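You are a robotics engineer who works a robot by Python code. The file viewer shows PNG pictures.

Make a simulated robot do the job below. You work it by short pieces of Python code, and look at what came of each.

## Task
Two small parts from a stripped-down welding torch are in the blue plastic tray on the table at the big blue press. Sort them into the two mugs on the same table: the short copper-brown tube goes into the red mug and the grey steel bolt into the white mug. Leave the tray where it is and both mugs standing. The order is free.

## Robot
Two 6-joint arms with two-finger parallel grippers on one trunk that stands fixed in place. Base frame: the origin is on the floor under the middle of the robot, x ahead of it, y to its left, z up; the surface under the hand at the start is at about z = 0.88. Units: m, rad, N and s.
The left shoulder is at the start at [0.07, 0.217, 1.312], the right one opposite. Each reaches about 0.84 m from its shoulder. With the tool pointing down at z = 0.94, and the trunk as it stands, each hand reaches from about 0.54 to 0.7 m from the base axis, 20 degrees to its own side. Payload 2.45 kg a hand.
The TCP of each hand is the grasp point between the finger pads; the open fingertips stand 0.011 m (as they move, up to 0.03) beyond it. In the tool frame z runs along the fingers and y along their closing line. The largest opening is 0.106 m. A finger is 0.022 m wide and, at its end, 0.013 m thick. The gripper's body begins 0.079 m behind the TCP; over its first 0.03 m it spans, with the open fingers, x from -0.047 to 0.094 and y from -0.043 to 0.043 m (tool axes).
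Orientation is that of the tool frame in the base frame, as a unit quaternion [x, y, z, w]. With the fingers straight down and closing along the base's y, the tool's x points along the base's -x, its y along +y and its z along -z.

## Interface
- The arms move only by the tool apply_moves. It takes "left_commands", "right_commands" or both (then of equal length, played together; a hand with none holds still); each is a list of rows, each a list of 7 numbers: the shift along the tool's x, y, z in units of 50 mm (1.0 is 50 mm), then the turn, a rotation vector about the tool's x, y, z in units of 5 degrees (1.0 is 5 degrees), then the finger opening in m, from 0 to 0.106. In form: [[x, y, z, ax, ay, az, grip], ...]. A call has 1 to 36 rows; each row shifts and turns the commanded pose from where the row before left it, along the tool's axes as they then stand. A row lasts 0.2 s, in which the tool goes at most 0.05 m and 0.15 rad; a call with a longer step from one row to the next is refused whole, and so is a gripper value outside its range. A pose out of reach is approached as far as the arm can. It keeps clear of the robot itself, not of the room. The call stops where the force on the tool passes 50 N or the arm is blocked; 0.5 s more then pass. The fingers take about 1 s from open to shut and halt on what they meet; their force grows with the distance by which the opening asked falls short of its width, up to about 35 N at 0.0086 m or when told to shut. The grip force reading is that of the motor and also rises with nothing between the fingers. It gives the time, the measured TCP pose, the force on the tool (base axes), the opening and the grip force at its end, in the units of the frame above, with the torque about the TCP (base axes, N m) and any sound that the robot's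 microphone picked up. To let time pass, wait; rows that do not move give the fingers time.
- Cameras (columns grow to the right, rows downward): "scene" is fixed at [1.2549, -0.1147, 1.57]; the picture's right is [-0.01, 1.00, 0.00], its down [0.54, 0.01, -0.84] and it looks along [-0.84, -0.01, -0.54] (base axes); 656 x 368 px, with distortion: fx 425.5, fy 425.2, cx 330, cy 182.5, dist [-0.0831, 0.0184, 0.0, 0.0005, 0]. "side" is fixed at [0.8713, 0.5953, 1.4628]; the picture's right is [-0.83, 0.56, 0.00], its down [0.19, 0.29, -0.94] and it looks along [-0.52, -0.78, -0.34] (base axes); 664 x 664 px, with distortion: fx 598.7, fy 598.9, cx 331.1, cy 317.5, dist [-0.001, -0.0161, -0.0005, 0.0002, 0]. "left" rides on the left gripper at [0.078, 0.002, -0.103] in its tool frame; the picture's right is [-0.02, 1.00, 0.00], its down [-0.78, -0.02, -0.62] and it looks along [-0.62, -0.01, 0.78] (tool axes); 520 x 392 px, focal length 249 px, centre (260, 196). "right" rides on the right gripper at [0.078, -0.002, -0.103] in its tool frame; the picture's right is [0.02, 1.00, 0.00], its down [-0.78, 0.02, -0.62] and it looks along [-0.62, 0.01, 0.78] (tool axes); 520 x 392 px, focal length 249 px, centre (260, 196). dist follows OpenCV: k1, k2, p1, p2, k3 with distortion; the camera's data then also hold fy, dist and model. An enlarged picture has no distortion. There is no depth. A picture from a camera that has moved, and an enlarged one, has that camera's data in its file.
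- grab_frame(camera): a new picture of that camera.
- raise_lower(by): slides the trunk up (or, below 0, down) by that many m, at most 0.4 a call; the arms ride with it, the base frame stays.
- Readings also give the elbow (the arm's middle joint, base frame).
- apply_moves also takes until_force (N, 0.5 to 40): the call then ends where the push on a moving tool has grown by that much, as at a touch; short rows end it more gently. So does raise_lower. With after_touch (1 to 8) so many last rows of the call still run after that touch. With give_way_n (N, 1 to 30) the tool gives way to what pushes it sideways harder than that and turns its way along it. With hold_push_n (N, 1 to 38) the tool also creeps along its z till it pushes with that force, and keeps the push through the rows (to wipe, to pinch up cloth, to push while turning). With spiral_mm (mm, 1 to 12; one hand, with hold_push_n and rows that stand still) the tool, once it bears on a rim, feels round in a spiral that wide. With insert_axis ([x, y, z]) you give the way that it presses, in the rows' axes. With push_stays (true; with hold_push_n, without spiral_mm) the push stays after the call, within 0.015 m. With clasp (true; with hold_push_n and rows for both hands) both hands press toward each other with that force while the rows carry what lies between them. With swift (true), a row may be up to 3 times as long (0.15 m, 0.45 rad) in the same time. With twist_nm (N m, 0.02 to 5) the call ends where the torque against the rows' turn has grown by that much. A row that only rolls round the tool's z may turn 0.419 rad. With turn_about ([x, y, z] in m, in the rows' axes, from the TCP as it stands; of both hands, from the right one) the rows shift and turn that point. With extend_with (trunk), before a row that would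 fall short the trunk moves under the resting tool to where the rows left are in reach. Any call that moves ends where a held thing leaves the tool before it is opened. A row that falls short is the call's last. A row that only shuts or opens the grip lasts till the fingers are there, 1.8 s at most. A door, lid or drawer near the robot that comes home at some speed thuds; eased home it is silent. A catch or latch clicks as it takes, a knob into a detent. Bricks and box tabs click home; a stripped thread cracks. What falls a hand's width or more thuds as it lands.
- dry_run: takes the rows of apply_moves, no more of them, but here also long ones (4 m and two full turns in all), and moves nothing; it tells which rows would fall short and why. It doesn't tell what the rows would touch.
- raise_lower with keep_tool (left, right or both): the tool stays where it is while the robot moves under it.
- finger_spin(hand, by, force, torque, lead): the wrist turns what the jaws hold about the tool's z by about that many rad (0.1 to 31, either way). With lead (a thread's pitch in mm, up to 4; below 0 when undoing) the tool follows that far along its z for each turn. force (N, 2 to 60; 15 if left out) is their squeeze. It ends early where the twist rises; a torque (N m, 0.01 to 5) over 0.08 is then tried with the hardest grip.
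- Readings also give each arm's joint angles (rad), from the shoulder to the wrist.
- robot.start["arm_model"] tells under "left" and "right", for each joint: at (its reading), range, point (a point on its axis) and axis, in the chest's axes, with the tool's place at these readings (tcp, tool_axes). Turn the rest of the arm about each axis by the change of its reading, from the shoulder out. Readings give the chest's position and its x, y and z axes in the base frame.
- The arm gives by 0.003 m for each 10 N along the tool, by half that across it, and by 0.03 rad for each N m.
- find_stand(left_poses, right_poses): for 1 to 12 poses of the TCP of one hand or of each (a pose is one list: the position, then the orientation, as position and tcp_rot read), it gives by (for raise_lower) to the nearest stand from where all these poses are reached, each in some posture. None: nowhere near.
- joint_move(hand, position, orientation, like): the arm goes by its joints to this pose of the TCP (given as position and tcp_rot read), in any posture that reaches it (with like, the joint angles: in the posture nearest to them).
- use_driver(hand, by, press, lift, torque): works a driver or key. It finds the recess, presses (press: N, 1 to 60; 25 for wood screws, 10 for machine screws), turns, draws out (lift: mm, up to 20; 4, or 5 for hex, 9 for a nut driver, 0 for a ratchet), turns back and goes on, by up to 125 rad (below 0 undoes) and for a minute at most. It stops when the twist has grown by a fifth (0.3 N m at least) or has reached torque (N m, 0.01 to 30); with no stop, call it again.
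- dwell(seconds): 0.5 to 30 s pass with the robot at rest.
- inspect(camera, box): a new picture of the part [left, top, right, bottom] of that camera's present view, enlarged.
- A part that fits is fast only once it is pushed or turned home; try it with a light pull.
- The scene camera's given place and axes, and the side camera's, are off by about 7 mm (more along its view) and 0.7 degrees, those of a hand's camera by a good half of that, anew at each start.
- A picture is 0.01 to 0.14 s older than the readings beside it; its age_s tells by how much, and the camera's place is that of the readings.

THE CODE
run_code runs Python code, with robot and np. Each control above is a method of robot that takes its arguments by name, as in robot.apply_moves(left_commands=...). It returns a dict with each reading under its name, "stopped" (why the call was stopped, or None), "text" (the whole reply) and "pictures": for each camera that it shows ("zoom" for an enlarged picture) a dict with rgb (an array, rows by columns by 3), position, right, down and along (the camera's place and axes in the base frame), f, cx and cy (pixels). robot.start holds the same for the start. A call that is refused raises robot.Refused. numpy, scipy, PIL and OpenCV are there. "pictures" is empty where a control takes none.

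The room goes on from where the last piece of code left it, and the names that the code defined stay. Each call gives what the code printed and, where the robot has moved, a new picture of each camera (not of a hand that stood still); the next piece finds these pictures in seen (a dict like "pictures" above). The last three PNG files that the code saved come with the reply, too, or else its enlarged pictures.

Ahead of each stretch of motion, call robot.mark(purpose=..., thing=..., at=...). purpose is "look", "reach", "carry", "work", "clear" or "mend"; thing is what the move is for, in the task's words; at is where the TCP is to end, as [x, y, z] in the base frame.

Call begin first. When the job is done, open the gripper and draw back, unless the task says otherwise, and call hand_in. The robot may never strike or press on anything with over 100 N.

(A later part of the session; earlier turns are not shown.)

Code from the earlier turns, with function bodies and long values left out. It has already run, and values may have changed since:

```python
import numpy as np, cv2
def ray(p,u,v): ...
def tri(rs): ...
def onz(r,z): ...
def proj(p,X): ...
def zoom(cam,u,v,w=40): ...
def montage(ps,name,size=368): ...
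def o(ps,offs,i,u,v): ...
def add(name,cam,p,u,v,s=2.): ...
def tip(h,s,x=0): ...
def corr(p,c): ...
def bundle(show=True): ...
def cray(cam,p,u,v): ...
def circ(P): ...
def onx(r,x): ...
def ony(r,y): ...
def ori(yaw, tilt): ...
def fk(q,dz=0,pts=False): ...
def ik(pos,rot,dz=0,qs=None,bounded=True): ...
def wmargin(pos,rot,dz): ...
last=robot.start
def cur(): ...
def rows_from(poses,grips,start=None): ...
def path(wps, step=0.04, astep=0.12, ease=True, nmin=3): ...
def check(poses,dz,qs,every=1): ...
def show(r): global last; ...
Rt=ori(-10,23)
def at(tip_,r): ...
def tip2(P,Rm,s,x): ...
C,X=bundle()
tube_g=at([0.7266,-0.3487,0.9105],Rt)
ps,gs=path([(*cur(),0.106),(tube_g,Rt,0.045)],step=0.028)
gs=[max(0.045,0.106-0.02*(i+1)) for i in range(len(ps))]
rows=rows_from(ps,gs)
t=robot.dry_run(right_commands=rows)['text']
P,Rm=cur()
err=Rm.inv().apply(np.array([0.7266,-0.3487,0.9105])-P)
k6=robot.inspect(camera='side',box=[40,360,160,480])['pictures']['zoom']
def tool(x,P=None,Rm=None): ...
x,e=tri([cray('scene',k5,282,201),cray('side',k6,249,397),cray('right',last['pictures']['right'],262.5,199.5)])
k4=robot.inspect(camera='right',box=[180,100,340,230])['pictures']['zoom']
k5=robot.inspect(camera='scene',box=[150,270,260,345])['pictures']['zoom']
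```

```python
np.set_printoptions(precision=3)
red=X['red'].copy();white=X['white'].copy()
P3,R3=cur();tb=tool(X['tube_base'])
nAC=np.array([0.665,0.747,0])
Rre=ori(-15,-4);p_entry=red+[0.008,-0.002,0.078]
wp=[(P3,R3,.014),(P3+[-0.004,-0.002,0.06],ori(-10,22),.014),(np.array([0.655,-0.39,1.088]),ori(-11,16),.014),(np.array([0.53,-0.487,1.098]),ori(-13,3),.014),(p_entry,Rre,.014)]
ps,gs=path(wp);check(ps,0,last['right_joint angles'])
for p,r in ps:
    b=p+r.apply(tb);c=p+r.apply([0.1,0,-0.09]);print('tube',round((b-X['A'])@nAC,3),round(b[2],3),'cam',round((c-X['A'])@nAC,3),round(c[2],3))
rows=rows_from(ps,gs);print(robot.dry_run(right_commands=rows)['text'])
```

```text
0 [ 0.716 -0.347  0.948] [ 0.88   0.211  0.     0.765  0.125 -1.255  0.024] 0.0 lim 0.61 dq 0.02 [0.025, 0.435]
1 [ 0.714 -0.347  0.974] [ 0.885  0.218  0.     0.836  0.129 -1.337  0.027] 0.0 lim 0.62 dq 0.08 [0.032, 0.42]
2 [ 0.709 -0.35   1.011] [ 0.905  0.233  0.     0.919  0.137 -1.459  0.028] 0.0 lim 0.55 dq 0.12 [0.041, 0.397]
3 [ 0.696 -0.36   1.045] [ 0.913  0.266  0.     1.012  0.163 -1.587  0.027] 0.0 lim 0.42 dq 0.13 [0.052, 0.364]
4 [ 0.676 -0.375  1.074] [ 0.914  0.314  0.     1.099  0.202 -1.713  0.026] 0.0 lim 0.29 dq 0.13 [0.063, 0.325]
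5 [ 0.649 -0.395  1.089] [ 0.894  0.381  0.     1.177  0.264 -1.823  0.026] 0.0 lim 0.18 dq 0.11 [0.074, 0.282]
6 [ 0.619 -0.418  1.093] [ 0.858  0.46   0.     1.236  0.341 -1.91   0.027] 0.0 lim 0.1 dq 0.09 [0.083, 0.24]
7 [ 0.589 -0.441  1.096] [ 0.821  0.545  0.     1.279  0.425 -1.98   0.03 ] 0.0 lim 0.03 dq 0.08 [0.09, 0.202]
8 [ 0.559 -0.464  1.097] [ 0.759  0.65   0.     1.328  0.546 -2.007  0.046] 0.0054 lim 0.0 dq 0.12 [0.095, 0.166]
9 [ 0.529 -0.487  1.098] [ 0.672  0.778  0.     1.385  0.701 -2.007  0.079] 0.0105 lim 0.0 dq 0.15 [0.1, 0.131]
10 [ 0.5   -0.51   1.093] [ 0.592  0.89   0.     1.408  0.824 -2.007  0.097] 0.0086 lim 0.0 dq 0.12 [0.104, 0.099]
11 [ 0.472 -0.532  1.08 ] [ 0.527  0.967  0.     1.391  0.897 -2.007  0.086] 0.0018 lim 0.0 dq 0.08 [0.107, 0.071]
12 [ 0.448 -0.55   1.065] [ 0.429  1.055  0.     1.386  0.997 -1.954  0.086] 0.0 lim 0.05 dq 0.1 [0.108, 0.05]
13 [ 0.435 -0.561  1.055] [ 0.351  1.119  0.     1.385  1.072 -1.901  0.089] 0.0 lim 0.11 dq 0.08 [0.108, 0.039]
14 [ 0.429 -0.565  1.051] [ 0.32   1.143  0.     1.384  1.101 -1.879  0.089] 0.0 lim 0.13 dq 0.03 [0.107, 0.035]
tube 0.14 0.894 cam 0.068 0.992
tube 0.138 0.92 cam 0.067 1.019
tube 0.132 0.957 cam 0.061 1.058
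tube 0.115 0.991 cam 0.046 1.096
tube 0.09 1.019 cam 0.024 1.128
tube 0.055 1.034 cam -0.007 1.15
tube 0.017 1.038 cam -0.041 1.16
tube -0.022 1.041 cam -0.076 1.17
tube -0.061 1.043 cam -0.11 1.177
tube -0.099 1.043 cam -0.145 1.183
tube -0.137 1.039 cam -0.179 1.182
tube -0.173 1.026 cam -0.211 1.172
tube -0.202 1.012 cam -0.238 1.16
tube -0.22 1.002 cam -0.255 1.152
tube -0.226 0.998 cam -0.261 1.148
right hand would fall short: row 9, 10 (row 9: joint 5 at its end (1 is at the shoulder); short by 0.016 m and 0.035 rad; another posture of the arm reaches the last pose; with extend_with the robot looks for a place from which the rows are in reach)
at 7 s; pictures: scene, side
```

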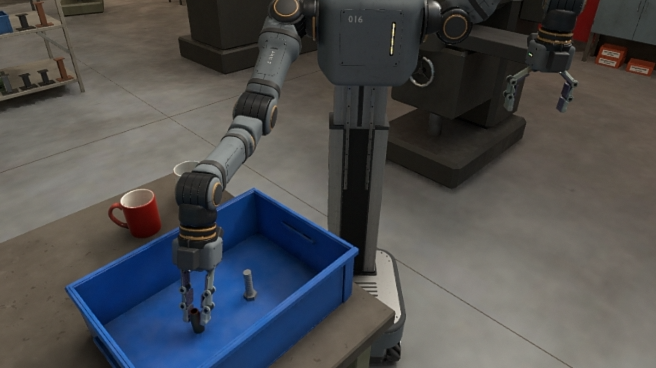

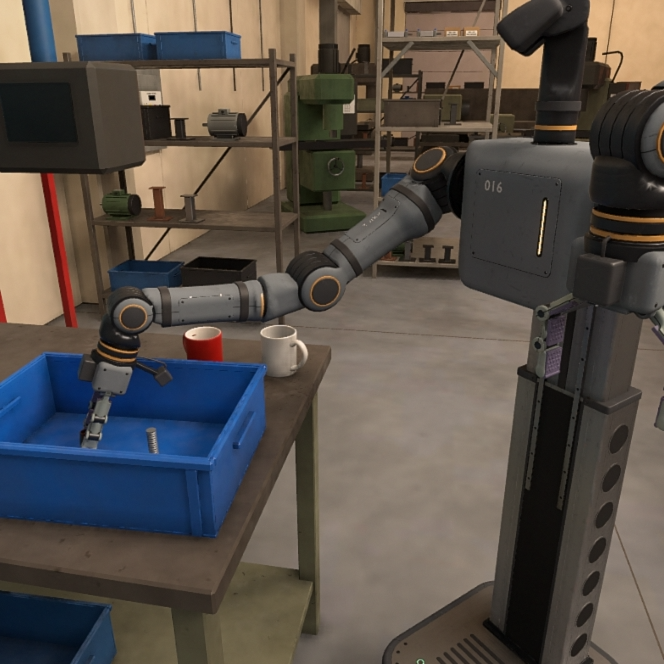

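```python
Rre=ori(-15,-2);p_entry=red+[0.007,-0.002,0.072]
wp=[(P3,R3,.014),(P3+[-0.004,-0.002,0.06],ori(-10,22.5),.014),(np.array([0.655,-0.40,1.088]),ori(-11,19),.014),(np.array([0.53,-0.505,1.086]),ori(-13,8.5),.014),(p_entry,Rre,.014)]
ps,gs=path(wp);check(ps,0,last['right_joint angles'])
rows=rows_from(ps,gs);t=robot.dry_run(right_commands=rows)['text'];print(t)
assert t.startswith('every row')
robot.mark(purpose='carry',thing='short copper-brown tube',at=[float(x) for x in red+[0,0,0.005]])
show(robot.apply_moves(right_commands=rows))
k4=robot.inspect(camera='right',box=[160,40,360,220])['pictures']['zoom']
k5=robot.inspect(camera='scene',box=[85,140,195,240])['pictures']['zoom']
k6=robot.inspect(camera='side',box=[150,260,260,370])['pictures']['zoom']
```

```text
0 [ 0.716 -0.347  0.948] [ 0.879  0.211  0.     0.767  0.126 -1.254  0.025] 0.0 lim 0.61 dq 0.02 [0.026, 0.435]
1 [ 0.714 -0.347  0.974] [ 0.881  0.219  0.     0.843  0.13  -1.336  0.028] 0.0 lim 0.62 dq 0.08 [0.033, 0.418]
2 [ 0.709 -0.35   1.011] [ 0.892  0.235  0.     0.938  0.14  -1.452  0.031] 0.0 lim 0.55 dq 0.12 [0.043, 0.393]
3 [ 0.697 -0.362  1.045] [ 0.893  0.272  0.     1.039  0.17  -1.569  0.03 ] 0.0 lim 0.44 dq 0.12 [0.055, 0.356]
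4 [ 0.678 -0.379  1.073] [ 0.888  0.326  0.     1.131  0.217 -1.678  0.028] 0.0 lim 0.33 dq 0.11 [0.067, 0.314]
5 [ 0.653 -0.401  1.088] [ 0.857  0.402  0.     1.218  0.289 -1.766  0.031] 0.0 lim 0.24 dq 0.09 [0.08, 0.266]
6 [ 0.625 -0.427  1.088] [ 0.803  0.493  0.     1.284  0.381 -1.822  0.038] 0.0 lim 0.19 dq 0.09 [0.091, 0.22]
7 [ 0.597 -0.452  1.088] [ 0.752  0.588  0.     1.331  0.481 -1.865  0.048] 0.0 lim 0.14 dq 0.1 [0.098, 0.179]
8 [ 0.568 -0.476  1.087] [ 0.698  0.69   0.     1.366  0.588 -1.897  0.059] 0.0 lim 0.11 dq 0.11 [0.104, 0.143]
9 [ 0.538 -0.499  1.086] [ 0.637  0.796  0.     1.392  0.704 -1.917  0.073] 0.0 lim 0.09 dq 0.12 [0.109, 0.109]
10 [ 0.507 -0.52   1.083] [ 0.559  0.909  0.     1.413  0.83  -1.918  0.091] 0.0 lim 0.09 dq 0.13 [0.113, 0.08]
11 [ 0.477 -0.539  1.071] [ 0.452  1.022  0.     1.424  0.961 -1.887  0.108] 0.0 lim 0.12 dq 0.13 [0.114, 0.055]
12 [ 0.451 -0.553  1.058] [ 0.341  1.119  0.     1.426  1.077 -1.838  0.118] 0.0 lim 0.17 dq 0.12 [0.115, 0.037]
13 [ 0.434 -0.562  1.049] [ 0.264  1.181  0.     1.424  1.152 -1.8    0.121] 0.0 lim 0.21 dq 0.08 [0.114, 0.028]
14 [ 0.428 -0.565  1.045] [ 0.233  1.205  0.     1.423  1.181 -1.784  0.122] 0.0 lim 0.22 dq 0.03 [0.114, 0.025]
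every row is in reach
{'stopped': None, 'time_s': 11.3, 'right_position': [0.43, -0.565, 1.0458], 'right_tcp_rot': [0.129, 0.991, 0.003, -0.019], 'right_ft_force': [-0.5, -0.2, -0.1], 'right_wrist_torque': [0.03, 0.0, -0.03], 'right_width': 0.0218, 'right_finger_force': 24.2, 'right_joint angles': [0.237, 1.21, 0.0, 1.422, 1.185, -1.789, 0.12], 'right_elbow': [0.1254, -0.4951, 1.216], 'chest position': [0.003, -0.0001, 1.3116]}
["right joints allow a turn about the tool's z of: [2.793, -3.142]", 'trunk travel left (down, up): [-0.785, 0.155]']
at 11 s; pictures: scene, right, side, 082_zoom.png, 083_zoom.png, 084_zoom.png
```

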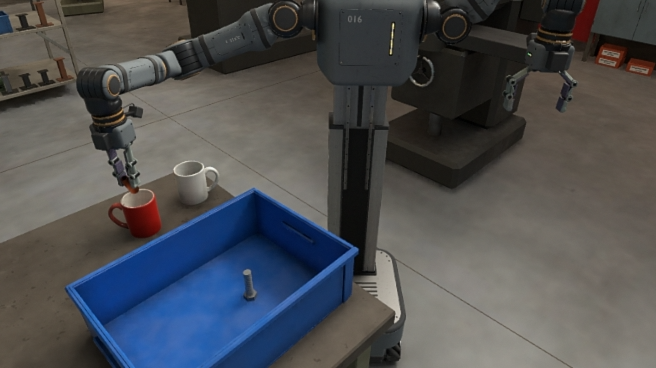

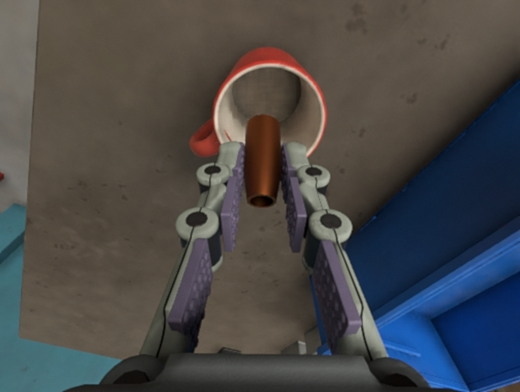

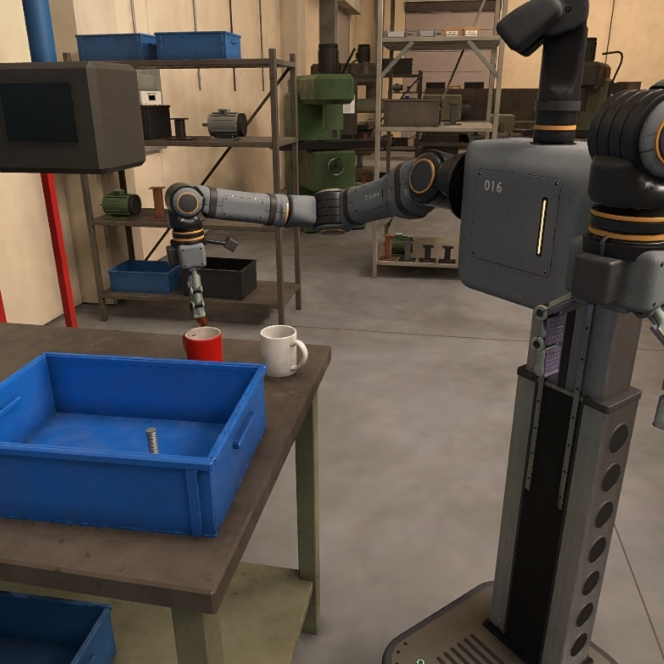

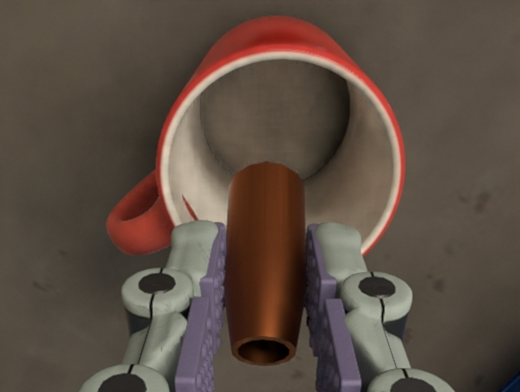

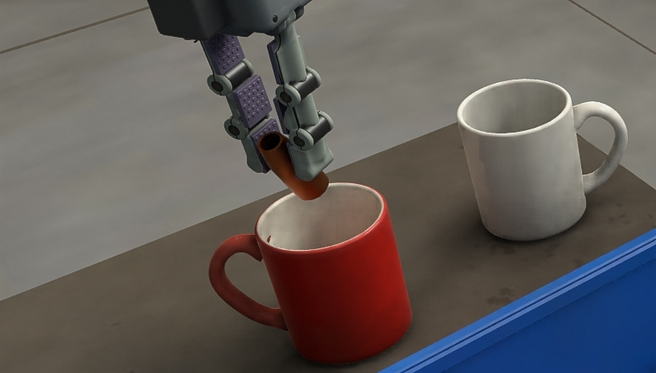

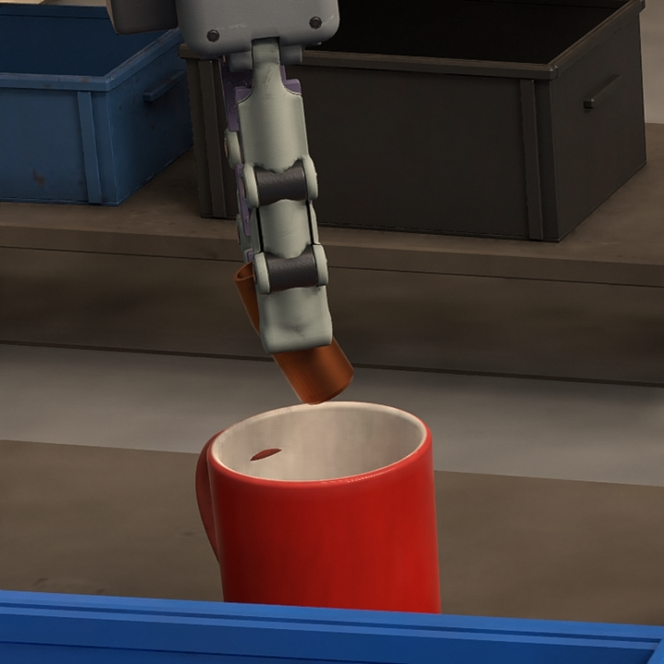

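```python
np.set_printoptions(precision=4)
pts=[(171,170),(180,125),(205,88),(240,66),(280,59),(320,64),(360,92),(385,130),(393,170),(385,215),(366,245)]
for z in (0.969,0.9715,0.974): print(z,circ([onz(cray('right',k4,u,v),z) for u,v in pts]))
for z in (0.884,0.889): print('bottom',z,circ([onz(cray('right',k4,u,v),z) for u,v in [(201,110),(208,145),(228,170),(310,176),(338,150),(349,112)]]))
P4,R4=cur()
x,e=tri([cray('scene',k5,271,141),cray('right',k4,264,350)]);print('tube top',tool(x),e)
def on_toolx(r,x):
    o_=tool(r[0]);d=cur()[1].inv().apply(r[1]);return o_+d*(x-o_[0])/d[0]
for n,uv in (('Lc',(155,283)),('Le',(122,296)),('Rc',(377,285)),('Re',(412,298))): print(n,on_toolx(cray('right',k4,*uv),0.0135 if n[1]=='c' else 0.0115))
```

```text
0.969 (array([ 0.4258, -0.5601]), 0.038)
0.9715 (array([ 0.4249, -0.5599]), 0.0374)
0.974 (array([ 0.424 , -0.5598]), 0.0369)
bottom 0.884 (array([ 0.4239, -0.5608]), 0.0343)
bottom 0.889 (array([ 0.4227, -0.5606]), 0.0337)
tube top [-0.0099 -0.0019  0.0028] [0.0004, 0.0004]
Lc [ 0.0135 -0.0248 -0.0037]
Le [ 0.0115 -0.0316 -0.0059]
Rc [ 0.0135  0.0219 -0.0028]
Re [ 0.0115  0.0294 -0.0044]
at 11 s; pictures: none, as the robot has not moved
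```

```python
p_rel=np.array([0.4243,-0.5594,0.972]);Rrel=ori(-15,0)
ps,gs=path([(*cur(),.014),(p_rel+[0.0005,0,0.022],Rrel,.014),(p_rel,Rrel,.014)],step=0.018)
rows=rows_from(ps,gs);t=robot.dry_run(right_commands=rows)['text'];print(len(rows),t)
assert t.startswith('every row')
robot.mark(purpose='carry',thing='short copper-brown tube',at=[float(x) for x in p_rel])
show(robot.apply_moves(right_commands=rows))
k5=robot.inspect(camera='scene',box=[85,150,195,245])['pictures']['zoom']
k6=robot.inspect(camera='side',box=[150,270,260,380])['pictures']['zoom']
```

```text
7 every row is in reach
{'stopped': None, 'time_s': 13.0, 'right_position': [0.4224, -0.5597, 0.9702], 'right_tcp_rot': [0.133, 0.991, 0.0, 0.0], 'right_ft_force': [0.8, -0.5, -0.8], 'right_wrist_torque': [-0.01, 0.0, 0.0], 'right_width': 0.0218, 'right_finger_force': 24.4, 'right_joint angles': [0.04, 1.19, 0.0, 1.442, 1.187, -1.56, 0.147], 'right_elbow': [0.1005, -0.4924, 1.2027], 'chest position': [0.0029, -0.0001, 1.3116]}
["right joints allow a turn about the tool's z of: [2.793, -3.142]", 'trunk travel left (down, up): [-0.785, 0.155]']
at 13 s; pictures: scene, right, side, 088_zoom.png, 089_zoom.png
```

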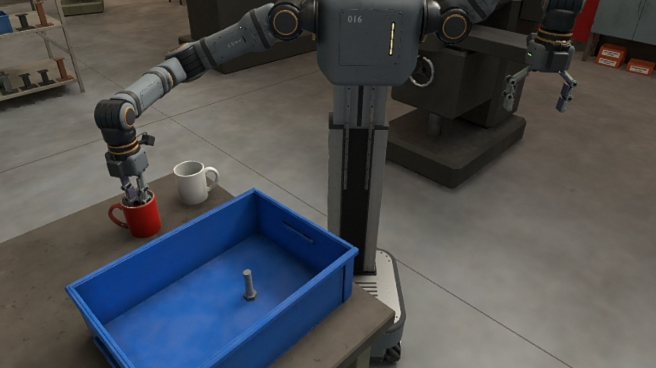

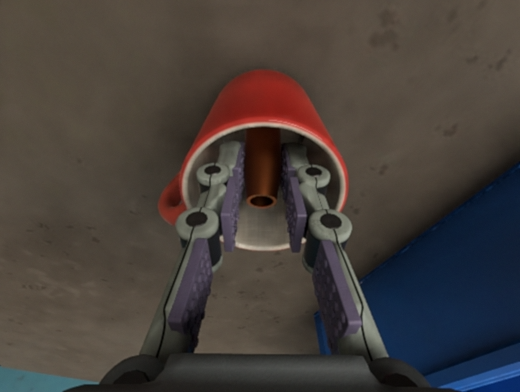

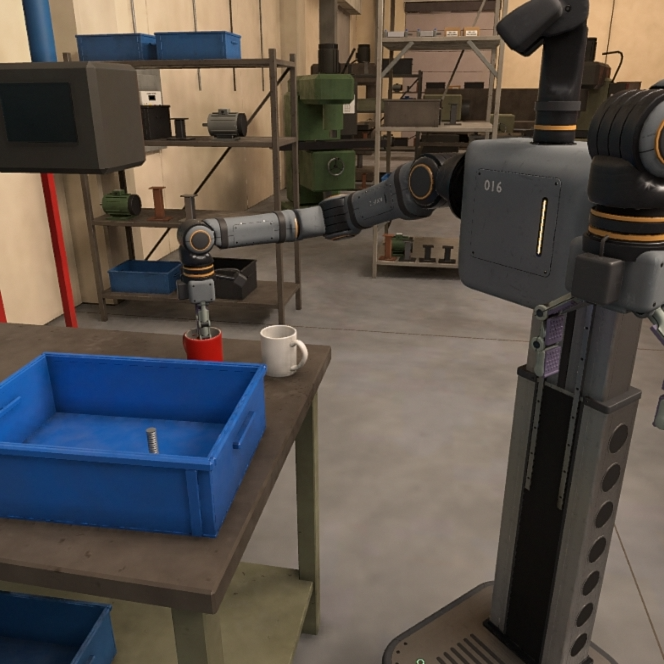

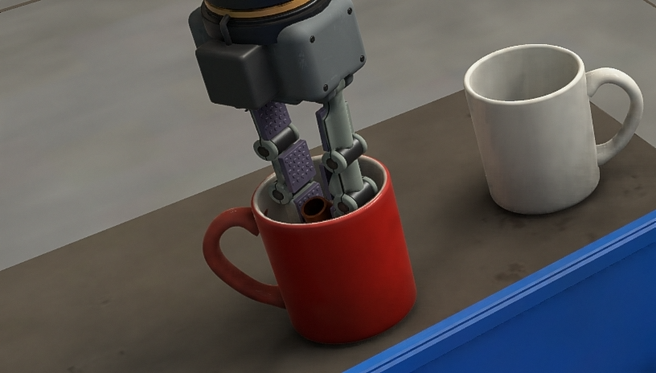

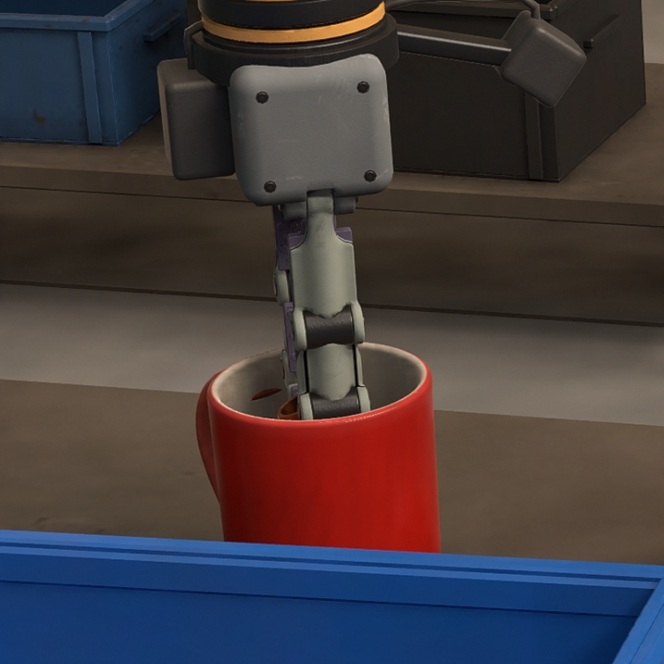

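```python
robot.mark(purpose='clear',thing='short copper-brown tube',at=[0.428,-0.558,1.03])
show(robot.apply_moves(right_commands=[[0,0,0,0,0,0,0.027]]))
np.set_printoptions(precision=3)
Rb=ori(0,0);bolt_g=np.array([0.6413,-0.2625,0.9675])
pre_b=bolt_g+[-0.003,0,0.052]
wp=[(*cur(),.027),(np.array([0.426,-0.558,1.02]),ori(-15,0),.027),(np.array([0.485,-0.485,1.066]),ori(-11,4),.035),(np.array([0.60,-0.33,1.066]),ori(-3,7),.042),(pre_b,ori(0,1),.042)]
ps,gs=path(wp);q=check(ps,0,last['right_joint angles'])
rows=rows_from(ps,gs);print(robot.dry_run(right_commands=rows)['text'])
print('--- white')
def byend(b,r,L=0.085): return np.array(b)-r.apply([0,0,L])
wp2=[(bolt_g+[0,0,0.15],Rb,0),(np.array([0.46,-0.36,1.115]),ori(8,-8),0),(byend(white+[0.008,0.002,0.018],ori(15,-22)),ori(15,-22),0),(byend(white+[-0.012,-0.003,-0.035],ori(15,-16)),ori(15,-16),0),(white+[0.002,0,-0.001],ori(15,-8),0)]
ps2,gs2=path(wp2);check(ps2,0.15,q)
```

```text
{'stopped': None, 'time_s': 14.2, 'right_position': [0.4228, -0.5589, 0.9702], 'right_tcp_rot': [0.133, 0.991, 0.001, -0.001], 'right_ft_force': [-0.7, 0.1, -0.5], 'right_mean force': [0.28, 0.08, -0.29], 'right_wrist_torque': [-0.01, 0.01, 0.0], 'right_width': 0.0265, 'right_finger_force': 0.0, 'right_joint angles': [0.038, 1.19, 0.0, 1.443, 1.189, -1.56, 0.148], 'right_elbow': [0.1005, -0.4924, 1.2027], 'chest position': [0.0028, -0.0001, 1.3116]}
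["right joints allow a turn about the tool's z of: [2.793, -3.142]", 'trunk travel left (down, up): [-0.785, 0.155]']
0 [ 0.423 -0.559  0.981] [ 0.063  1.19   0.     1.441  1.187 -1.587  0.146] 0.0 lim 0.42 dq 0.03 [0.117, 0.026]
1 [ 0.424 -0.558  1.007] [ 0.074  1.247  0.     1.467  1.242 -1.612  0.165] 0.0 lim 0.4 dq 0.06 [0.122, 0.019]
2 [ 0.436 -0.547  1.04 ] [ 0.167  1.232  0.     1.503  1.218 -1.702  0.184] 0.0 lim 0.31 dq 0.09 [0.129, 0.02]
3 [ 0.458 -0.52   1.057] [ 0.296  1.113  0.     1.545  1.097 -1.815  0.197] 0.0 lim 0.19 dq 0.13 [0.137, 0.034]
4 [ 0.481 -0.491  1.066] [ 0.408  0.97   0.     1.567  0.955 -1.912  0.189] 0.0 lim 0.1 dq 0.14 [0.141, 0.057]
5 [ 0.504 -0.46   1.066] [ 0.497  0.817  0.     1.563  0.801 -1.98   0.156] 0.0 lim 0.03 dq 0.15 [0.141, 0.089]
6 [ 0.528 -0.43   1.066] [ 0.56   0.687  0.     1.55   0.671 -2.007  0.122] 0.0026 lim 0.0 dq 0.13 [0.136, 0.126]
7 [ 0.551 -0.399  1.066] [ 0.613  0.566  0.     1.524  0.551 -2.007  0.083] 0.0068 lim 0.0 dq 0.12 [0.13, 0.168]
8 [ 0.574 -0.368  1.066] [ 0.676  0.44   0.     1.471  0.418 -2.007  0.037] 0.008 lim 0.0 dq 0.13 [0.12, 0.215]
9 [ 0.596 -0.337  1.066] [ 0.746  0.319  0.     1.396  0.286 -2.007 -0.004] 0.0058 lim 0.0 dq 0.13 [0.108, 0.266]
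10 [ 0.615 -0.305  1.057] [ 0.812  0.211  0.     1.288  0.172 -2.001 -0.034] 0.0 lim 0.01 dq 0.11 [0.091, 0.329]
11 [ 0.628 -0.282  1.038] [ 0.859  0.142  0.     1.152  0.105 -1.954 -0.048] 0.0 lim 0.05 dq 0.14 [0.07, 0.391]
12 [ 0.636 -0.268  1.024] [ 0.894  0.105  0.     1.051  0.072 -1.917 -0.052] 0.0 lim 0.09 dq 0.1 [0.057, 0.433]
13 [ 0.638 -0.263  1.02 ] [ 0.909  0.092  0.     1.008  0.061 -1.901 -0.052] 0.0 lim 0.11 dq 0.04 [0.051, 0.449]
right hand would fall short: row 7, 8, 9, 10 (row 7: joint 5 at its end (1 is at the shoulder); short by 0.011 m and 0.0 rad; another posture of the arm reaches the last pose; with extend_with the robot looks for a place from which the rows are in reach)
--- white
0 [ 0.631 -0.267  1.117] [ 0.85   0.098  0.     0.948  0.066 -1.804 -0.066] 0.0 lim 0.2 dq 0.1 [0.044, 0.459]
1 [ 0.607 -0.278  1.117] [ 0.756  0.131  0.     1.108  0.098 -1.882 -0.087] 0.0 lim 0.13 dq 0.16 [0.064, 0.407]
2 [ 0.571 -0.296  1.117] [ 0.641  0.19   0.     1.29   0.158 -1.972 -0.11 ] 0.0 lim 0.04 dq 0.18 [0.092, 0.337]
3 [ 0.536 -0.315  1.117] [ 0.525  0.272  0.     1.441  0.253 -2.007 -0.117] 0.0079 lim 0.0 dq 0.15 [0.116, 0.275]
4 [ 0.502 -0.334  1.116] [ 0.396  0.393  0.     1.587  0.408 -2.007 -0.094] 0.0174 lim 0.0 dq 0.15 [0.138, 0.219]
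5 [ 0.468 -0.355  1.115] [ 0.28   0.537  0.     1.699  0.581 -2.007 -0.053] 0.0197 lim 0.0 dq 0.17 [0.157, 0.17]
6 [ 0.435 -0.378  1.113] [ 0.187  0.673  0.     1.762  0.722 -2.007 -0.028] 0.017 lim 0.0 dq 0.14 [0.17, 0.129]
7 [ 0.405 -0.403  1.107] [ 0.113  0.781  0.     1.777  0.812 -2.007 -0.041] 0.0129 lim 0.0 dq 0.11 [0.175, 0.099]
8 [ 0.376 -0.428  1.099] [ 0.045  0.863  0.     1.765  0.861 -2.007 -0.078] 0.0078 lim 0.0 dq 0.08 [0.177, 0.077]
9 [ 0.347 -0.451  1.086] [-0.018  0.913  0.     1.739  0.872 -2.007 -0.128] 0.0009 lim 0.0 dq 0.06 [0.176, 0.058]
10 [ 0.316 -0.467  1.067] [-0.165  1.025  0.     1.754  0.966 -1.882 -0.111] 0.0 lim 0.12 dq 0.15 [0.18, 0.039]
11 [ 0.296 -0.472  1.033] [-0.364  1.155  0.     1.779  1.073 -1.607 -0.062] 0.0 lim 0.4 dq 0.28 [0.186, 0.022]
12 [ 0.287 -0.475  1.   ] [-0.493  1.196  0.     1.768  1.094 -1.384 -0.057] 0.0 lim 0.62 dq 0.22 [0.183, 0.018]
13 [ 0.284 -0.476  0.98 ] [-0.55   1.191  0.     1.751  1.086 -1.258 -0.069] 0.0 lim 0.6 dq 0.13 [0.18, 0.019]
14 [ 0.283 -0.476  0.972] [-0.563  1.18   0.     1.742  1.077 -1.219 -0.077] 0.0 lim 0.59 dq 0.04 [0.178, 0.02]
at 14 s; pictures: scene, right, side
```

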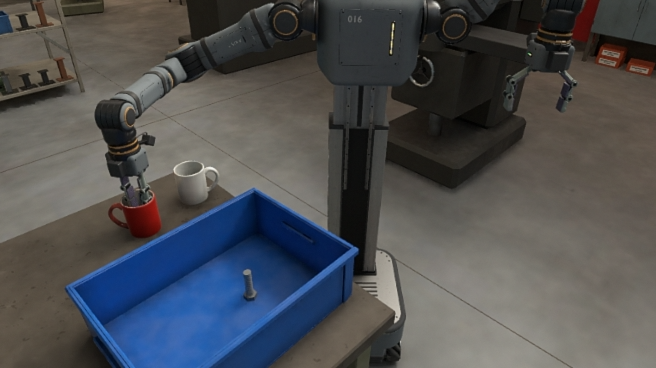

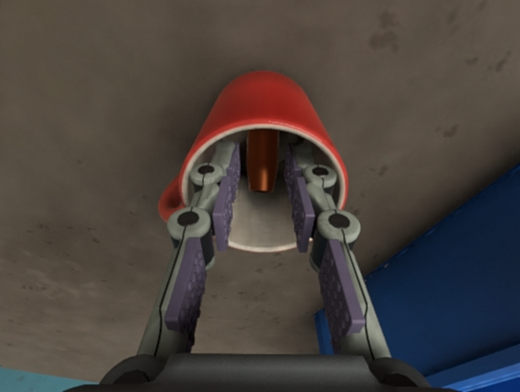

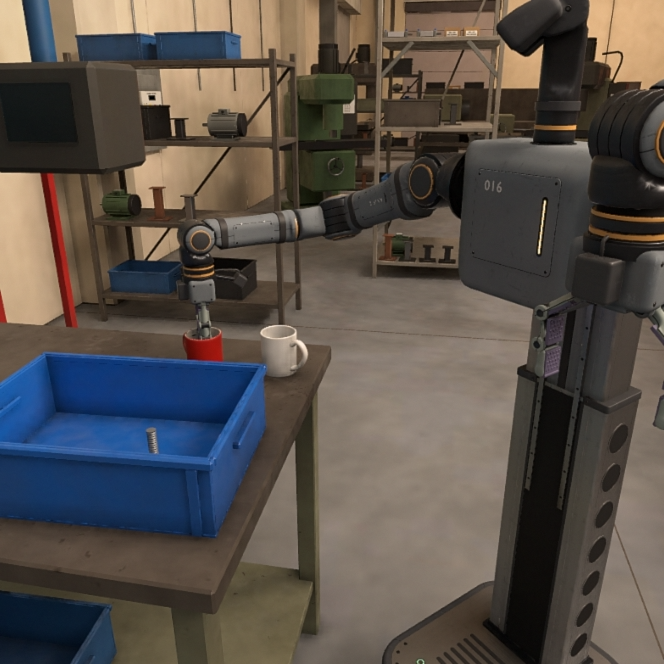

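```python
wp=[(*cur(),.027),(np.array([0.425,-0.558,1.02]),ori(-15,0),.027),(np.array([0.49,-0.495,1.064]),ori(-13,7),.035),(np.array([0.60,-0.335,1.062]),ori(-5,12),.042),(pre_b,ori(0,2),.042)]
ps,gs=path(wp);q=check(ps,0,last['right_joint angles'])
rows=rows_from(ps,gs);print(robot.dry_run(right_commands=rows)['text'],np.round(gs,3))
for p,r in ps:
    b=p+r.apply([0,0,0.03]);print('tip',round((b-X['A'])@nAC,3),round(b[2],3),end=' | ')
print('\n--- white')
wp2=[(bolt_g+[0,0,0.15],Rb,0),(np.array([0.49,-0.385,1.115]),ori(5,-1),0),(byend(white+[0.008,0.002,0.018],ori(12,-21)),ori(12,-21),0),(byend(white+[-0.012,-0.003,-0.035],ori(12,-16)),ori(12,-16),0),(white+[0.002,0,-0.001],ori(12,-8),0)]
ps2,gs2=path(wp2);check(ps2,0.15,q)
k4=robot.inspect(camera='right',box=[180,100,340,260])['pictures']['zoom']
```

```text
0 [ 0.423 -0.559  0.981] [ 0.063  1.191  0.     1.441  1.188 -1.587  0.146] 0.0 lim 0.42 dq 0.03 [0.117, 0.026]
1 [ 0.424 -0.558  1.007] [ 0.068  1.252  0.     1.469  1.248 -1.607  0.167] 0.0 lim 0.4 dq 0.06 [0.123, 0.018]
2 [ 0.437 -0.548  1.039] [ 0.147  1.251  0.     1.508  1.237 -1.675  0.194] 0.0 lim 0.33 dq 0.08 [0.13, 0.018]
3 [ 0.462 -0.524  1.056] [ 0.272  1.138  0.     1.549  1.114 -1.761  0.219] 0.0 lim 0.25 dq 0.12 [0.138, 0.031]
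4 [ 0.488 -0.498  1.064] [ 0.381  0.998  0.     1.572  0.97  -1.836  0.22 ] 0.0 lim 0.17 dq 0.14 [0.142, 0.052]
5 [ 0.512 -0.468  1.064] [ 0.465  0.851  0.     1.575  0.822 -1.894  0.2  ] 0.0 lim 0.11 dq 0.15 [0.143, 0.081]
6 [ 0.535 -0.437  1.064] [ 0.53   0.714  0.     1.571  0.685 -1.933  0.171] 0.0 lim 0.07 dq 0.14 [0.142, 0.113]
7 [ 0.556 -0.405  1.063] [ 0.586  0.584  0.     1.556  0.553 -1.956  0.134] 0.0 lim 0.05 dq 0.13 [0.139, 0.149]
8 [ 0.577 -0.373  1.063] [ 0.637  0.459  0.     1.527  0.426 -1.966  0.093] 0.0 lim 0.04 dq 0.13 [0.134, 0.19]
9 [ 0.597 -0.34   1.062] [ 0.688  0.341  0.     1.479  0.307 -1.963  0.05 ] 0.0 lim 0.04 dq 0.12 [0.125, 0.237]
10 [ 0.615 -0.308  1.053] [ 0.749  0.229  0.     1.375  0.194 -1.952  0.004] 0.0 lim 0.05 dq 0.11 [0.106, 0.301]
11 [ 0.628 -0.283  1.036] [ 0.818  0.149  0.     1.215  0.115 -1.931 -0.031] 0.0 lim 0.08 dq 0.16 [0.08, 0.372]
12 [ 0.636 -0.268  1.024] [ 0.87   0.108  0.     1.09   0.077 -1.908 -0.046] 0.0 lim 0.1 dq 0.12 [0.062, 0.422]
13 [ 0.638 -0.262  1.02 ] [ 0.892  0.094  0.     1.038  0.065 -1.897 -0.05 ] 0.0 lim 0.11 dq 0.05 [0.055, 0.441]
every row is in reach [0.027 0.027 0.028 0.032 0.035 0.037 0.039 0.04  0.041 0.042 0.042 0.042 0.042 0.042]
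tip -0.219 0.951 | tip -0.218 0.977 | tip -0.201 1.009 | tip -0.166 1.026 | tip -0.128 1.034 | tip -0.089 1.034 | tip -0.05 1.034 | tip -0.012 1.034 | tip 0.026 1.034 | tip 0.064 1.033 | tip 0.1 1.024 | tip 0.126 1.006 | tip 0.141 0.994 | tip 0.147 0.99 | 
--- white
0 [ 0.633 -0.27   1.117] [ 0.858  0.104  0.     0.934  0.07  -1.794 -0.068] 0.0 lim 0.21 dq 0.1 [0.042, 0.46]
1 [ 0.614 -0.289  1.117] [ 0.776  0.152  0.     1.07   0.112 -1.851 -0.09 ] 0.0 lim 0.16 dq 0.14 [0.059, 0.406]
2 [ 0.584 -0.316  1.117] [ 0.668  0.231  0.     1.236  0.192 -1.914 -0.111] 0.0 lim 0.09 dq 0.17 [0.083, 0.332]
3 [ 0.553 -0.341  1.117] [ 0.565  0.325  0.     1.376  0.293 -1.956 -0.115] 0.0 lim 0.05 dq 0.14 [0.106, 0.265]
4 [ 0.521 -0.365  1.116] [ 0.459  0.435  0.     1.499  0.42  -1.976 -0.101] 0.0 lim 0.03 dq 0.13 [0.128, 0.202]
5 [ 0.488 -0.386  1.115] [ 0.343  0.568  0.     1.61   0.574 -1.965 -0.067] 0.0 lim 0.04 dq 0.15 [0.15, 0.145]
6 [ 0.453 -0.406  1.112] [ 0.24   0.696  0.     1.677  0.711 -1.954 -0.044] 0.0 lim 0.05 dq 0.14 [0.164, 0.105]
7 [ 0.418 -0.425  1.106] [ 0.152  0.799  0.     1.707  0.808 -1.96  -0.046] 0.0 lim 0.05 dq 0.1 [0.17, 0.08]
8 [ 0.383 -0.442  1.098] [ 0.065  0.883  0.     1.719  0.877 -1.967 -0.061] 0.0 lim 0.04 dq 0.09 [0.173, 0.064]
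9 [ 0.348 -0.457  1.086] [-0.036  0.96   0.     1.728  0.936 -1.95  -0.075] 0.0 lim 0.06 dq 0.1 [0.175, 0.05]
10 [ 0.315 -0.469  1.067] [-0.192  1.073  0.     1.753  1.031 -1.832 -0.05 ] 0.0 lim 0.17 dq 0.16 [0.18, 0.033]
11 [ 0.296 -0.473  1.033] [-0.371  1.17   0.     1.767  1.103 -1.588 -0.02 ] 0.0 lim 0.42 dq 0.24 [0.183, 0.021]
12 [ 0.287 -0.475  1.   ] [-0.486  1.192  0.     1.756  1.105 -1.387 -0.02 ] 0.0 lim 0.62 dq 0.2 [0.181, 0.019]
13 [ 0.284 -0.476  0.979] [-0.546  1.189  0.     1.743  1.095 -1.26  -0.027] 0.0 lim 0.61 dq 0.13 [0.178, 0.02]
14 [ 0.283 -0.476  0.972] [-0.562  1.18   0.     1.737  1.087 -1.219 -0.033] 0.0 lim 0.59 dq 0.04 [0.177, 0.021]
at 14 s; pictures: scene, side, 095_zoom.png
```

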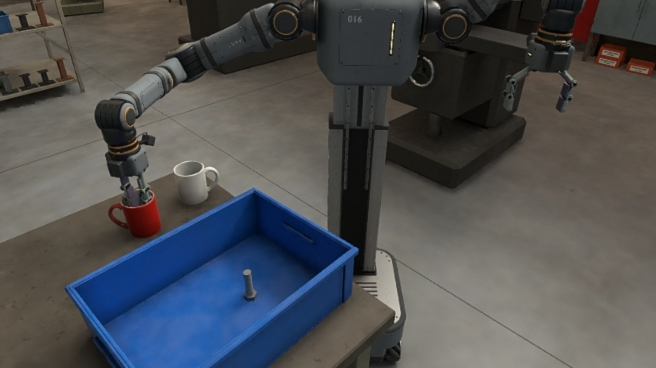

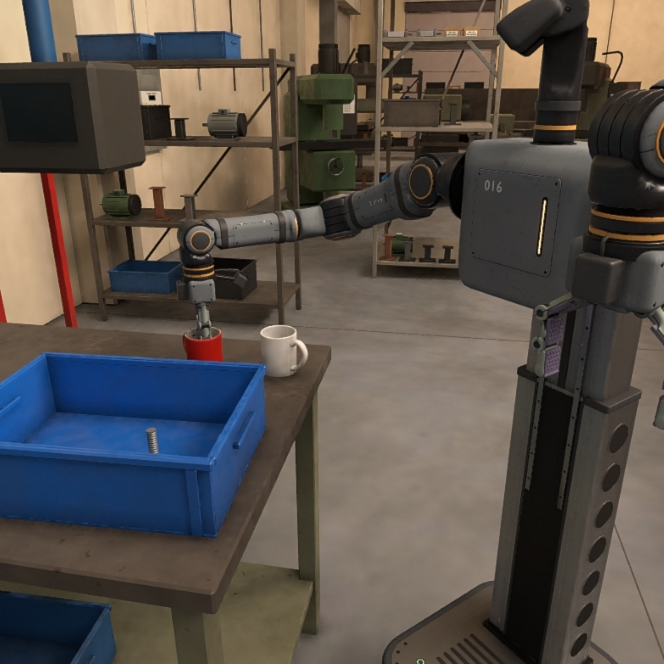

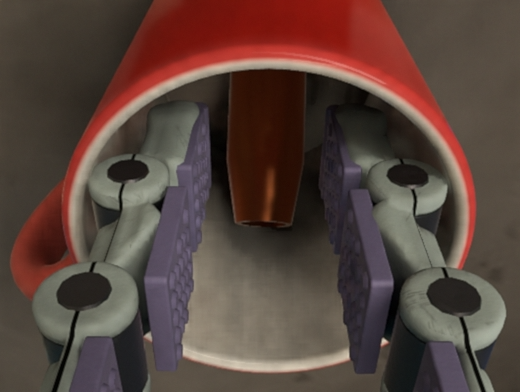

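```python
p_out=np.array([0.428,-0.558,1.03])
ps,gs=path([(*cur(),.027),(np.array([0.4232,-0.559,1.0]),ori(-15,0),.027),(p_out,ori(-15,0),.027)],step=0.03)
rows=rows_from(ps,gs)
show(robot.apply_moves(right_commands=rows))
assert last['stopped'] is None
kr=robot.inspect(camera='right',box=[170,50,350,200])['pictures']['zoom']
wp=[(*cur(),.027),(np.array([0.49,-0.497,1.065]),ori(-13,7),.035),(np.array([0.60,-0.337,1.063]),ori(-5,12.5),.042),(pre_b,ori(0,2),.042)]
ps,gs=path(wp)
rows=rows_from(ps,gs);t=robot.dry_run(right_commands=rows)['text'];print(len(rows),t)
assert t.startswith('every row')
robot.mark(purpose='reach',thing='grey steel bolt',at=[float(x) for x in bolt_g])
show(robot.apply_moves(right_commands=rows))
k4=robot.inspect(camera='right',box=[190,40,330,160])['pictures']['zoom']
k6=robot.inspect(camera='side',box=[95,355,205,465])['pictures']['zoom']
print(proj(corr(k4,C['right']),X['bolt_top']),proj(corr(k4,C['right']),X['bolt_head']))
```

```text
{'stopped': None, 'time_s': 15.7, 'right_position': [0.4287, -0.5586, 1.0294], 'right_tcp_rot': [0.13, 0.992, 0.001, 0.002], 'right_ft_force': [0.9, 0.8, 0.9], 'right_wrist_torque': [0.03, 0.04, 0.01], 'right_width': 0.0265, 'right_finger_force': 0.0, 'right_joint angles': [0.072, 1.316, 0.0, 1.494, 1.311, -1.616, 0.185], 'right_elbow': [0.1072, -0.5059, 1.2404], 'chest position': [0.003, -0.0, 1.3116]}
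["right joints allow a turn about the tool's z of: [2.793, -3.142]", 'trunk travel left (down, up): [-0.785, 0.155]']
13 every row is in reach
{'stopped': None, 'time_s': 19.6, 'right_position': [0.6365, -0.2624, 1.0202], 'right_tcp_rot': [0.001, 1.0, -0.002, 0.015], 'right_ft_force': [0.0, -0.5, -0.2], 'right_wrist_torque': [-0.04, -0.02, 0.0], 'right_width': 0.0404, 'right_finger_force': 0.0, 'right_joint angles': [0.88, 0.096, 0.0, 1.08, 0.065, -1.925, -0.049], 'right_elbow': [0.3157, -0.2463, 1.1466], 'chest position': [0.0039, 0.0006, 1.3112]}
["right joints allow a turn about the tool's z of: [2.967, -2.967]", 'trunk travel left (down, up): [-0.785, 0.155]']
[269.071 319.287] [270.197 215.343]
at 20 s; pictures: scene, right, side, 098_zoom.png, 101_zoom.png, 102_zoom.png
```

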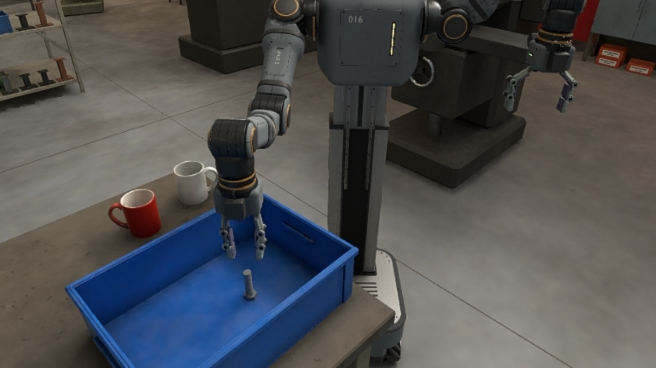

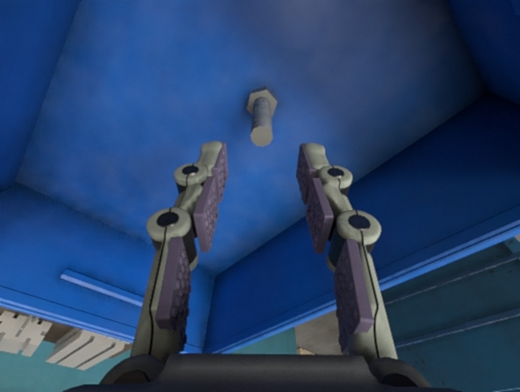

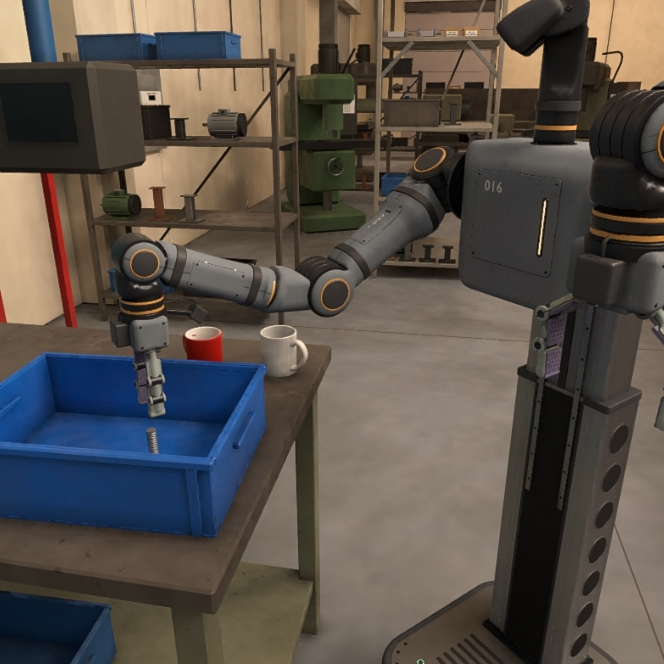

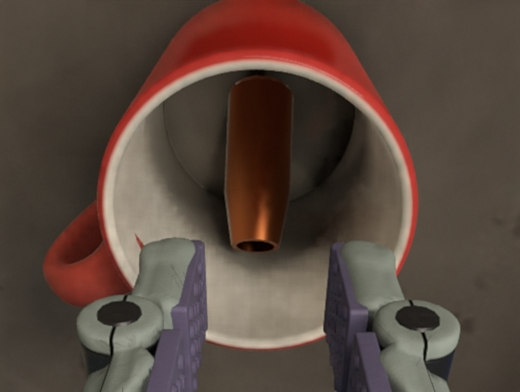

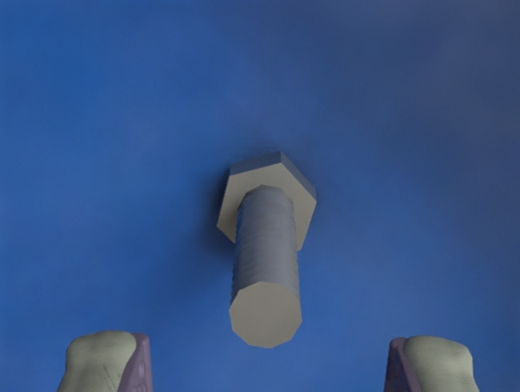

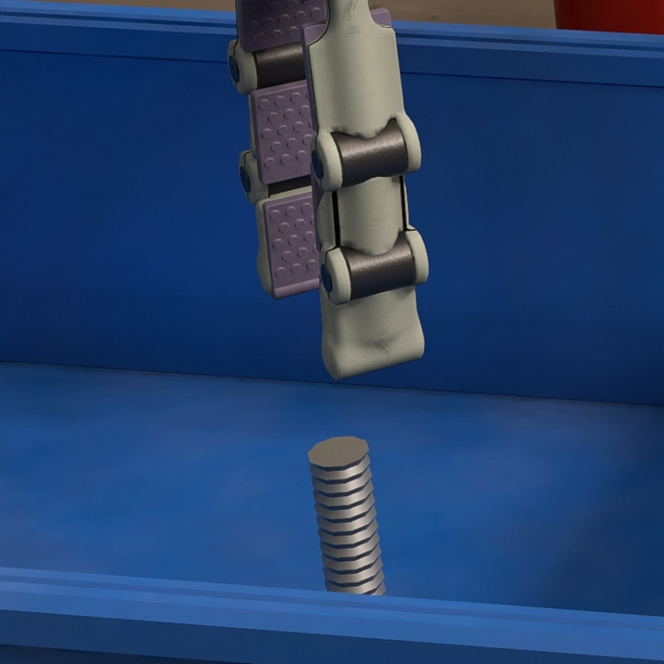

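```python
bolt_g=np.array([0.6408,-0.2628,0.9672])
ps,gs=path([(*cur(),.041),(bolt_g,Rb,.034)],step=0.025)
gs=[0.034]*len(ps)
rows=rows_from(ps,gs)+[[0,0,0,0,0,0,0.034],[0,0,0,0,0,0,0.008]]
t=robot.dry_run(right_commands=rows)['text'];print(len(rows),t)
assert t.startswith('every row')
robot.mark(purpose='reach',thing='grey steel bolt',at=[float(x) for x in bolt_g])
show(robot.apply_moves(right_commands=rows))
k4=robot.inspect(camera='right',box=[180,85,340,215])['pictures']['zoom']
k5=robot.inspect(camera='scene',box=[195,235,305,310])['pictures']['zoom']
print(tool(X['bolt_top']))
```

```text
7 every row is in reach
{'stopped': None, 'time_s': 22.0, 'right_position': [0.6412, -0.2621, 0.9694], 'right_tcp_rot': [0.0, 1.0, -0.001, -0.001], 'right_ft_force': [-0.7, -0.2, 0.4], 'right_mean force': [0.1, -0.02, -0.22], 'right_wrist_torque': [0.05, 0.03, 0.01], 'right_width': 0.0155, 'right_finger_force': 27.2, 'right_joint angles': [0.883, 0.089, 0.0, 0.902, 0.059, -1.784, -0.054], 'right_elbow': [0.3188, -0.2407, 1.1467], 'chest position': [0.0038, 0.0006, 1.3112]}
["right joints allow a turn about the tool's z of: [2.967, -2.793]", 'trunk travel left (down, up): [-0.785, 0.155]']
[-0.    -0.001  0.015]
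at 22 s; pictures: scene, right, side, 106_zoom.png, 107_zoom.png
```

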